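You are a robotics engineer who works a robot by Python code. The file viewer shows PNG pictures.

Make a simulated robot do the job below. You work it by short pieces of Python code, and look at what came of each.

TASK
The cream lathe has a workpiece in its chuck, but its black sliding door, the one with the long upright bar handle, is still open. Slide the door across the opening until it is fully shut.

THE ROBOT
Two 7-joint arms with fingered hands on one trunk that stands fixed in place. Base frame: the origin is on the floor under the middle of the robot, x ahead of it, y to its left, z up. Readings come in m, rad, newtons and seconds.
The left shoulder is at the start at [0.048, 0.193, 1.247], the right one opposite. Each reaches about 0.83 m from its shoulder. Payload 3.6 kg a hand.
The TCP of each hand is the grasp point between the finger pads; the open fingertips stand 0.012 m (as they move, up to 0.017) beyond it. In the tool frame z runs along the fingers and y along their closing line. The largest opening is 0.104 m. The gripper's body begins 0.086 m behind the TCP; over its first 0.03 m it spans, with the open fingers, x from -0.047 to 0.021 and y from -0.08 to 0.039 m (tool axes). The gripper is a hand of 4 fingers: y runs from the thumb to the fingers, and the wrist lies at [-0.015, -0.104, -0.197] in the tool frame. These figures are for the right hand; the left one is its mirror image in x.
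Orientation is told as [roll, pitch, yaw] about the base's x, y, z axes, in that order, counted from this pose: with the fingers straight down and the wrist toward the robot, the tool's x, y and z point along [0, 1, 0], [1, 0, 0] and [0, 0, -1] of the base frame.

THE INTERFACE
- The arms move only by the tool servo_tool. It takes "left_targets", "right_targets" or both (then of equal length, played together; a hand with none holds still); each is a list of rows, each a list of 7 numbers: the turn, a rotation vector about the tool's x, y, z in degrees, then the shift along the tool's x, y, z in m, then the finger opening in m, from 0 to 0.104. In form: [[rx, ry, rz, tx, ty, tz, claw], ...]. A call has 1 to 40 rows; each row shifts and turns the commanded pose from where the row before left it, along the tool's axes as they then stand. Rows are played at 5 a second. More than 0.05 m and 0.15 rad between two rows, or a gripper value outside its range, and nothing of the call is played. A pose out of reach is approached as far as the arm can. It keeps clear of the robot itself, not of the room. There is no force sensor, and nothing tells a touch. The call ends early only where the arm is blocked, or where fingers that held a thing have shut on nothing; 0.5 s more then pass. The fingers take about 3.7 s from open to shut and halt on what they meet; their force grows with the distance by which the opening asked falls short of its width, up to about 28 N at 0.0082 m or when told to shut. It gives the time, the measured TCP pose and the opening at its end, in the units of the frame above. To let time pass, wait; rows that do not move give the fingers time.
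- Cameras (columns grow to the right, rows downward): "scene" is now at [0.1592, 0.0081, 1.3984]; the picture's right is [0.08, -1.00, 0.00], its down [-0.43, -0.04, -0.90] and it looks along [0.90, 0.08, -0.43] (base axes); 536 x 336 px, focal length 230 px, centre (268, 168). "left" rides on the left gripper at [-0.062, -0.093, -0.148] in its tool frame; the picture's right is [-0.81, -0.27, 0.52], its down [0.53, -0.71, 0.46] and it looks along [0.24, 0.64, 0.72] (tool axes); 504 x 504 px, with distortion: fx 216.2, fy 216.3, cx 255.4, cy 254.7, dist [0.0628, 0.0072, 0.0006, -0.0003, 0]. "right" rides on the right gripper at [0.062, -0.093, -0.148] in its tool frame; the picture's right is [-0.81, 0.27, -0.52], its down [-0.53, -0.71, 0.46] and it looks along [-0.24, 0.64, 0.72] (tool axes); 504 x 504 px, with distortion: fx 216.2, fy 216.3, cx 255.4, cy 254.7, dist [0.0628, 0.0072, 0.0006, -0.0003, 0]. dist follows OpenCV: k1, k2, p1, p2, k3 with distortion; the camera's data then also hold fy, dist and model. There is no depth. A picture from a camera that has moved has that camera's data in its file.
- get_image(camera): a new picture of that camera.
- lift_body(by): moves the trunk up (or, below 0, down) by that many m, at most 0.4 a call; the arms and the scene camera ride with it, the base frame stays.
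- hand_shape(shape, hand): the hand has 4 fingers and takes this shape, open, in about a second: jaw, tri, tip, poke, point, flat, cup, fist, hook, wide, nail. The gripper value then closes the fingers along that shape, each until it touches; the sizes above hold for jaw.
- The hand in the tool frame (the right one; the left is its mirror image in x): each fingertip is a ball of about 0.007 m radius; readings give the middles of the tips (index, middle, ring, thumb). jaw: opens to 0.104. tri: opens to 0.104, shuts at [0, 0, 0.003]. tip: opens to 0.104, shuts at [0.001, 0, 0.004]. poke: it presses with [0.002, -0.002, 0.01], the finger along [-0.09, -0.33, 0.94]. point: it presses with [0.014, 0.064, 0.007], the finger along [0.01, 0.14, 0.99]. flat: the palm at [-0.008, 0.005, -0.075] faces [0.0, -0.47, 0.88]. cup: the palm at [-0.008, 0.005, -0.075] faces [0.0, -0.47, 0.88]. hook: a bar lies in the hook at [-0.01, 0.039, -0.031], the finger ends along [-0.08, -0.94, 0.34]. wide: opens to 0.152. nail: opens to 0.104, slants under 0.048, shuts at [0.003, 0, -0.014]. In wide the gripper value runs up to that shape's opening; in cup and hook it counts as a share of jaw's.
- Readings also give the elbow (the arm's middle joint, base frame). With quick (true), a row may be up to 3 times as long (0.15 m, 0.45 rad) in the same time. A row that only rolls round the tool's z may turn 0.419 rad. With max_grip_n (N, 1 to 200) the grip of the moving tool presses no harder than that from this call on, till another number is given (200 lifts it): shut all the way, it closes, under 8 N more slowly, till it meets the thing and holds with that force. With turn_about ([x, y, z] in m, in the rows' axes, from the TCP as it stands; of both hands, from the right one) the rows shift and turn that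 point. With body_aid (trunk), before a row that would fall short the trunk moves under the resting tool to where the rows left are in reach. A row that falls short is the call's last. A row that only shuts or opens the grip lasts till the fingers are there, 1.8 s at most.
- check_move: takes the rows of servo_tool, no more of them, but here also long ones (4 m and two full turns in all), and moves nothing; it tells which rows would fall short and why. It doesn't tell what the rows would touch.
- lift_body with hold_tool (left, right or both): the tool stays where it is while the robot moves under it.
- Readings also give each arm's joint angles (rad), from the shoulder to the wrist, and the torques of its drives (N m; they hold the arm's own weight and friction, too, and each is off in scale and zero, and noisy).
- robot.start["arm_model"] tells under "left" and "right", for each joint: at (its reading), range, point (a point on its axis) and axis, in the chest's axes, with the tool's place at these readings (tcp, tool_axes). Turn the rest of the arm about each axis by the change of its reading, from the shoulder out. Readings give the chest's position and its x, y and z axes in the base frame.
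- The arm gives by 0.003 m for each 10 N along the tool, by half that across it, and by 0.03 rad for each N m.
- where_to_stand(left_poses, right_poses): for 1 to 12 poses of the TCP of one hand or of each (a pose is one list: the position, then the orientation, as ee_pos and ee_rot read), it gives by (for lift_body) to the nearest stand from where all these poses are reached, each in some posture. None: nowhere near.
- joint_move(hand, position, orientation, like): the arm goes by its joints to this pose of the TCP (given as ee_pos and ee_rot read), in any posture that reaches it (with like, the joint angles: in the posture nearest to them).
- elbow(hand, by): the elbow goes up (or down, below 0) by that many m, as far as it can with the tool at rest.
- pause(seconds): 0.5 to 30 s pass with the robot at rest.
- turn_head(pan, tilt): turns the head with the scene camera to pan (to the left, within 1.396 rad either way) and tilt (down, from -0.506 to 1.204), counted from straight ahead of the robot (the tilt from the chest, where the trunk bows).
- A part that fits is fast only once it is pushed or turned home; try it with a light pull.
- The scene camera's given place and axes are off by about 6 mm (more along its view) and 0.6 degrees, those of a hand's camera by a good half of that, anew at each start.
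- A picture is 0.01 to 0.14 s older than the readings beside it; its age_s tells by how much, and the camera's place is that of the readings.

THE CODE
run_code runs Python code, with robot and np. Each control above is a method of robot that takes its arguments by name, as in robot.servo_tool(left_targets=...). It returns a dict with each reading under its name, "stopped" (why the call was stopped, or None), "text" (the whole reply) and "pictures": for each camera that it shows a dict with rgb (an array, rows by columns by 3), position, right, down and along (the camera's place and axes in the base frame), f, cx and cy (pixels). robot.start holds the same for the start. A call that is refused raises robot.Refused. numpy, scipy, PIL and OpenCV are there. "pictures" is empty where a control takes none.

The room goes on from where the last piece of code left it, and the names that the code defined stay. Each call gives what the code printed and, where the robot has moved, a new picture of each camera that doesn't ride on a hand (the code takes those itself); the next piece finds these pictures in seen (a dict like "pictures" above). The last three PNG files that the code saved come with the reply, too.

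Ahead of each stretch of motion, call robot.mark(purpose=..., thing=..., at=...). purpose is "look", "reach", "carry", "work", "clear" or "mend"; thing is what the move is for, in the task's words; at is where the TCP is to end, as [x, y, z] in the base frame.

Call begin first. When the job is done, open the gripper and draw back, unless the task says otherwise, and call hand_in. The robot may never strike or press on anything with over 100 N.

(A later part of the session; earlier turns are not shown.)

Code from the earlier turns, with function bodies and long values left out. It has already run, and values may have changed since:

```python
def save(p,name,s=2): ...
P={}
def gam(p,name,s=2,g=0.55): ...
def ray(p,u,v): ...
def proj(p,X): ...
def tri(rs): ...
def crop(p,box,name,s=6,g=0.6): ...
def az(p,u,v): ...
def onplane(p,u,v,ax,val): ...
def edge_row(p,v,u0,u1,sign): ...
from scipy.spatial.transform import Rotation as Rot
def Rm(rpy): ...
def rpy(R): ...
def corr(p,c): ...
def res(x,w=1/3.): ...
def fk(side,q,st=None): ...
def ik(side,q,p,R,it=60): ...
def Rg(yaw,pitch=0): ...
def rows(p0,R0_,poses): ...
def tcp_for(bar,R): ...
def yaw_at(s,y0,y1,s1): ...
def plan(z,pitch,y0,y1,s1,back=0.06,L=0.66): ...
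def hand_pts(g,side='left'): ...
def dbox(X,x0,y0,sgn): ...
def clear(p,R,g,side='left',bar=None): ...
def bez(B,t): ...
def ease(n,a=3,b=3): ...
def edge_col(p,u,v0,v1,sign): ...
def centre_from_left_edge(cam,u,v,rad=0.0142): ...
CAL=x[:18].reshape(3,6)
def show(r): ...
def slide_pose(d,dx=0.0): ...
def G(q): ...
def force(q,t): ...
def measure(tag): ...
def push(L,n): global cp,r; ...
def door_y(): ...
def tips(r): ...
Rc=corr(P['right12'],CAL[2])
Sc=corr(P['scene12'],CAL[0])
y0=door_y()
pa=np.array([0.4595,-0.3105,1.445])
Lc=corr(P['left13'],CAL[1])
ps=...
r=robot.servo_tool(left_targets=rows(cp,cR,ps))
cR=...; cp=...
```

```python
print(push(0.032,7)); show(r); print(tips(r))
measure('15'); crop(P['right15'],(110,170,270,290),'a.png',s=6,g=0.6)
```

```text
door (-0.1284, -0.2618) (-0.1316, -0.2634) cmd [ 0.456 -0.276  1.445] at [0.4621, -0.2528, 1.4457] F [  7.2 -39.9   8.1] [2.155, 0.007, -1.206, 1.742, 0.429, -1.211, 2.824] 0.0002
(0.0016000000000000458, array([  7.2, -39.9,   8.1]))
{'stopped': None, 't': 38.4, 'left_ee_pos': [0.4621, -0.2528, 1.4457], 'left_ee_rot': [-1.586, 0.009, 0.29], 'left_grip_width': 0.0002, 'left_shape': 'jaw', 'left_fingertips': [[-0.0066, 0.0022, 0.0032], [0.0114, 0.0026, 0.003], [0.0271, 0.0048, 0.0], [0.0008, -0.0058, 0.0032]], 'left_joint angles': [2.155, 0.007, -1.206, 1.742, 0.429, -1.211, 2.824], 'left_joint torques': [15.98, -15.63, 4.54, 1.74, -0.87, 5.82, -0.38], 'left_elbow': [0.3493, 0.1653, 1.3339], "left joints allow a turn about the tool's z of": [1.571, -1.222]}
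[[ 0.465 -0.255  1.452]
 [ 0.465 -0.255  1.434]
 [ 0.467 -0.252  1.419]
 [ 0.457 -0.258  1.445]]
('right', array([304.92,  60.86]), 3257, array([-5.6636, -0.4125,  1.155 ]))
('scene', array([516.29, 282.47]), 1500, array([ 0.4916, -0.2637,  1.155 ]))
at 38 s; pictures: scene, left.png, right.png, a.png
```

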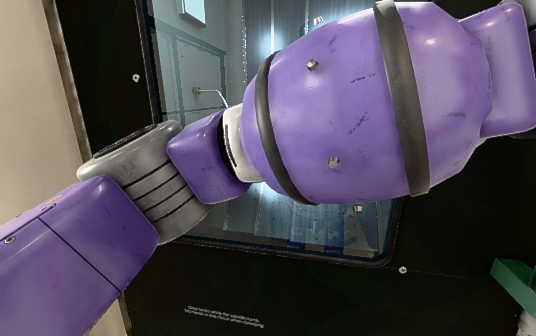

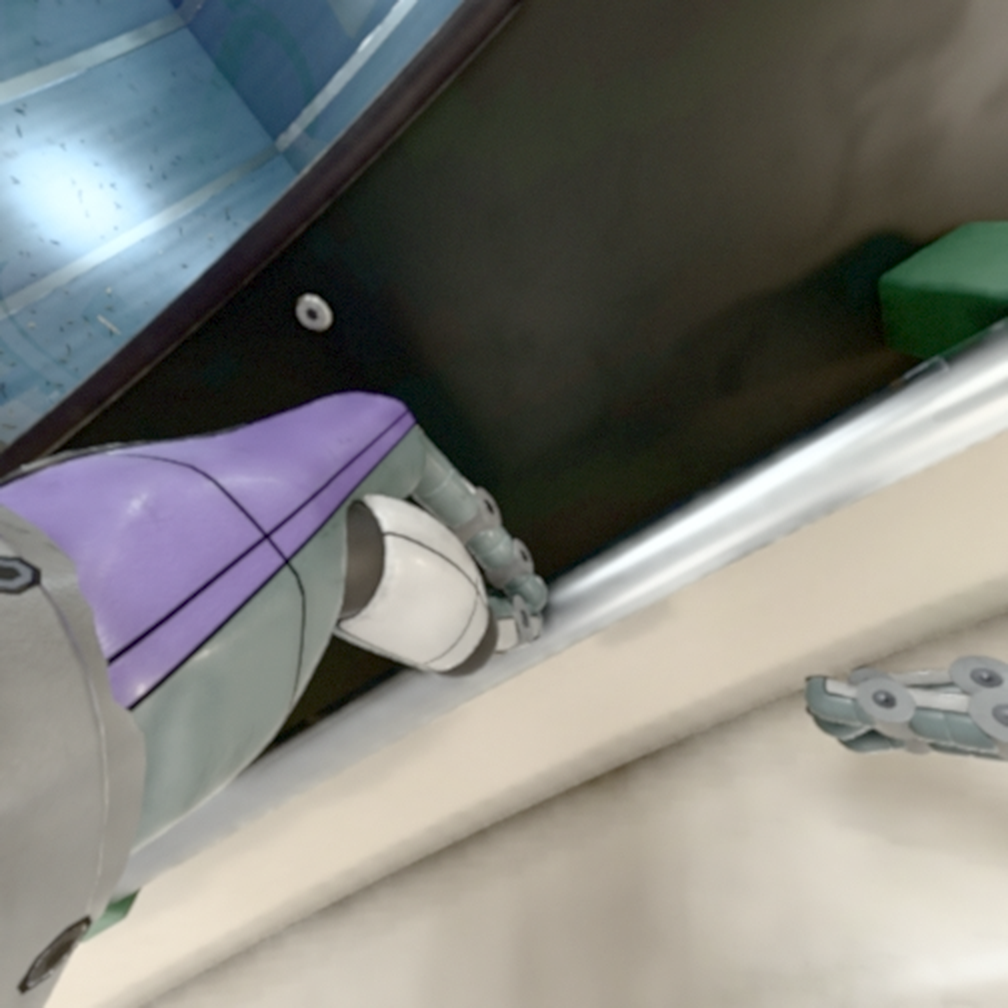

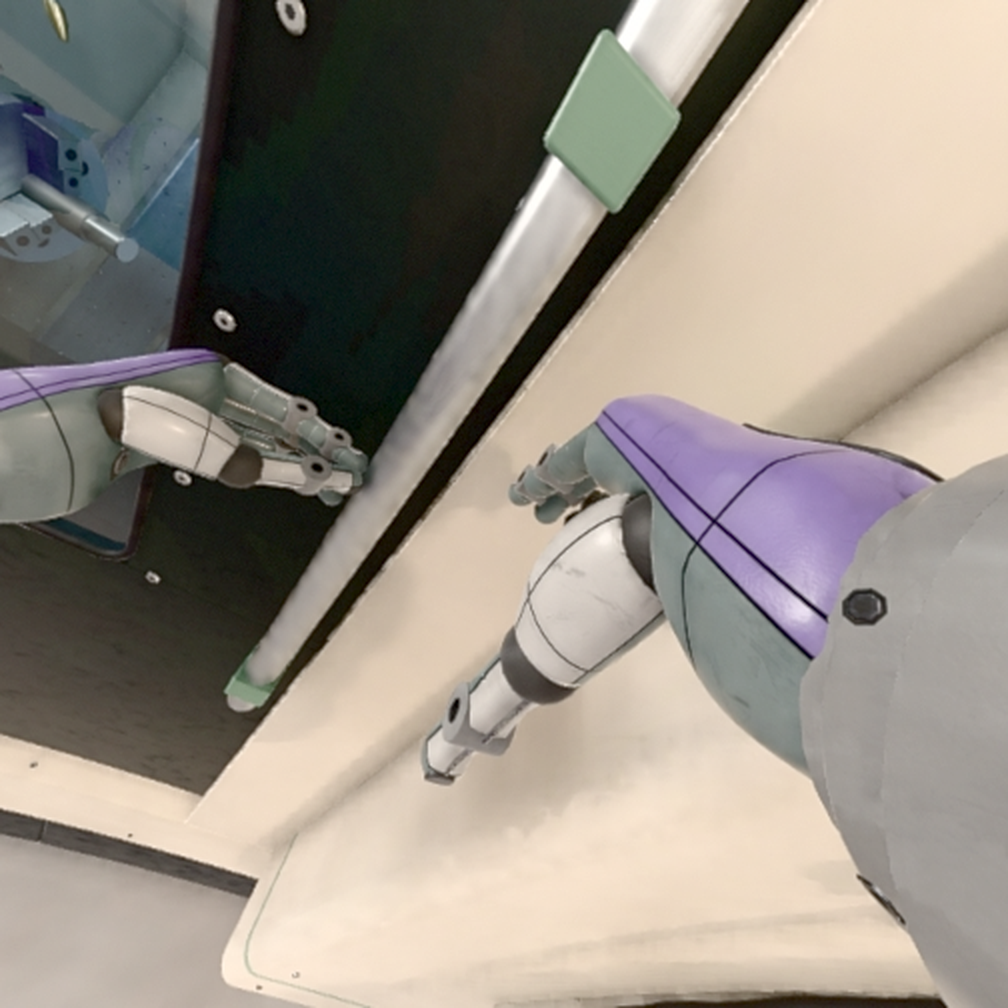

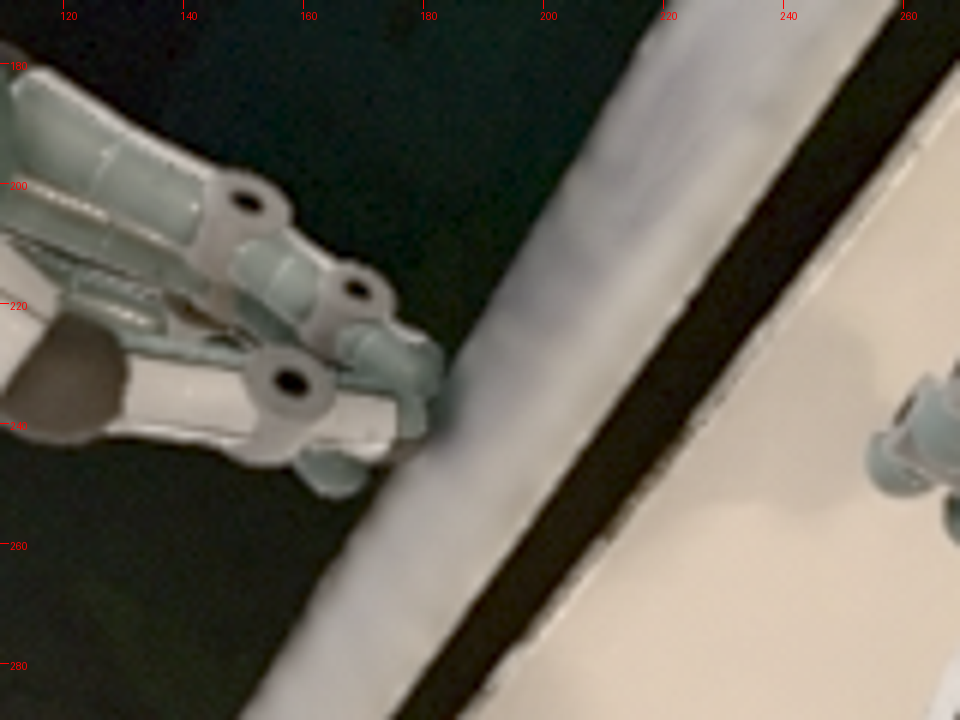

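```python
way=[(0.457,-0.262,0.0),(0.457,-0.245,0.0),(0.453,-0.225,0.02),(0.444,-0.203,0.04),(0.432,-0.181,0.06),(0.420,-0.161,0.08),(0.412,-0.147,0.104),(0.408,-0.140,0.104)]
ps=[(np.array([a,b,1.445]),cR,g) for a,b,g in way]
rw=rows(cp,cR,ps)
c=robot.check_move(left_targets=rw); print(c['text'])
if c['text'].startswith('every'):
    robot.mark(purpose="clear", thing="bar handle of the shut door", at=ps[-1][0].tolist())
    r=robot.servo_tool(left_targets=rw); show(r)
    if r['stopped'] is None: cp,cR=ps[-1][:2]
    print(door_y()); print(tips(r))
    measure('16')
```

```text
every row is in reach
left fingertips at the last pose, as now bent (base frame): [[0.412, -0.144, 1.451], [0.413, -0.143, 1.434], [0.413, -0.14, 1.418], [0.404, -0.146, 1.444]]
{'stopped': None, 't': 40.5, 'left_ee_pos': [0.4088, -0.1404, 1.4449], 'left_ee_rot': [-1.574, -0.002, 0.267], 'left_grip_width': 0.0834, 'left_shape': 'jaw', 'left_fingertips': [[-0.0058, 0.0481, 0.0044], [0.0107, 0.0478, 0.0046], [0.0277, 0.0482, 0.001], [-0.0001, -0.0485, 0.0036]], 'left_joint angles': [1.997, 0.281, -0.935, 2.199, 0.562, -1.417, 2.67], 'left_joint torques': [12.26, 0.38, 3.62, -2.78, -0.95, 0.48, -0.02], 'left_elbow': [0.3516, 0.2579, 1.2871], "left joints allow a turn about the tool's z of": [6.283, -1.047]}
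(-0.1318, -0.265)
[[ 0.456 -0.132  1.451]
 [ 0.456 -0.132  1.434]
 [ 0.456 -0.129  1.417]
 [ 0.363 -0.157  1.445]]
('right', array([296.91,  46.45]), 3600, array([-5.055, -0.639,  1.155]))
('scene', array([513.01, 282.16]), 1511, array([ 0.4884, -0.2627,  1.155 ]))
at 41 s; pictures: scene, scene.png, left.png, right.png
```

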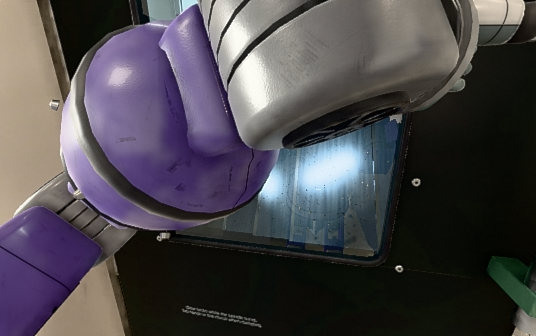

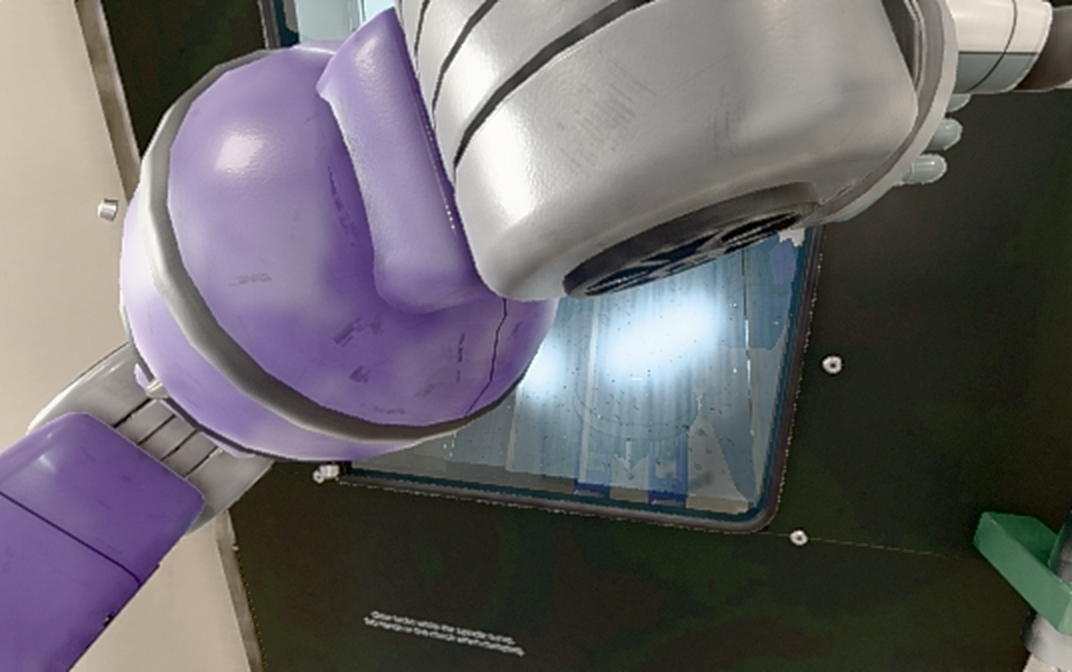

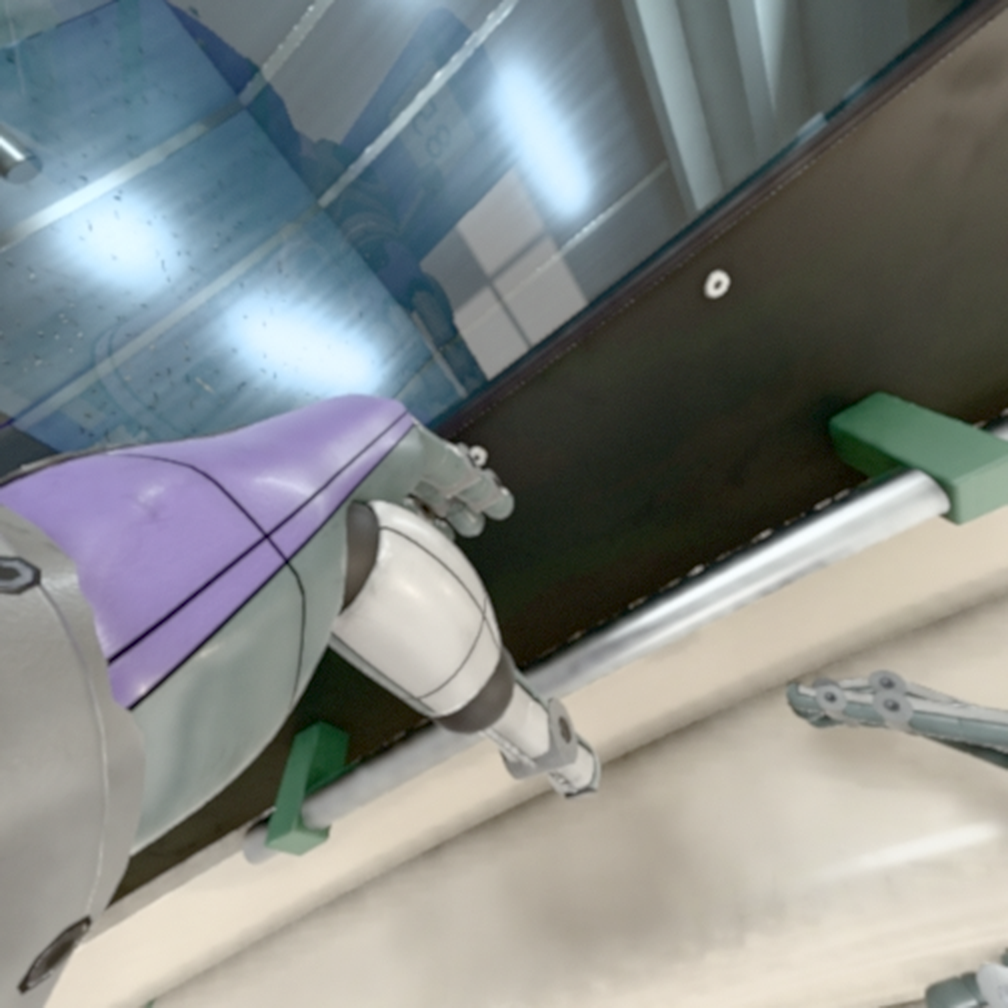

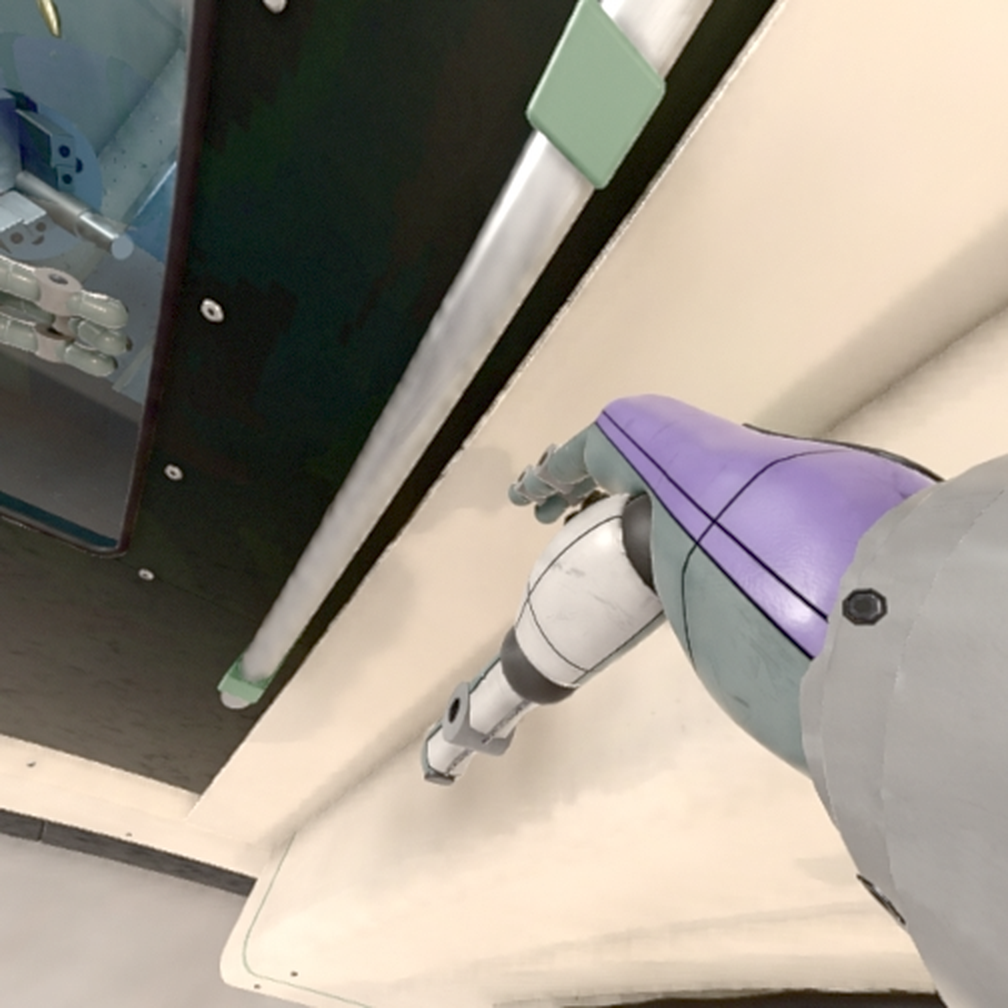

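Request:
hand_in()

```text
Handed in.
```

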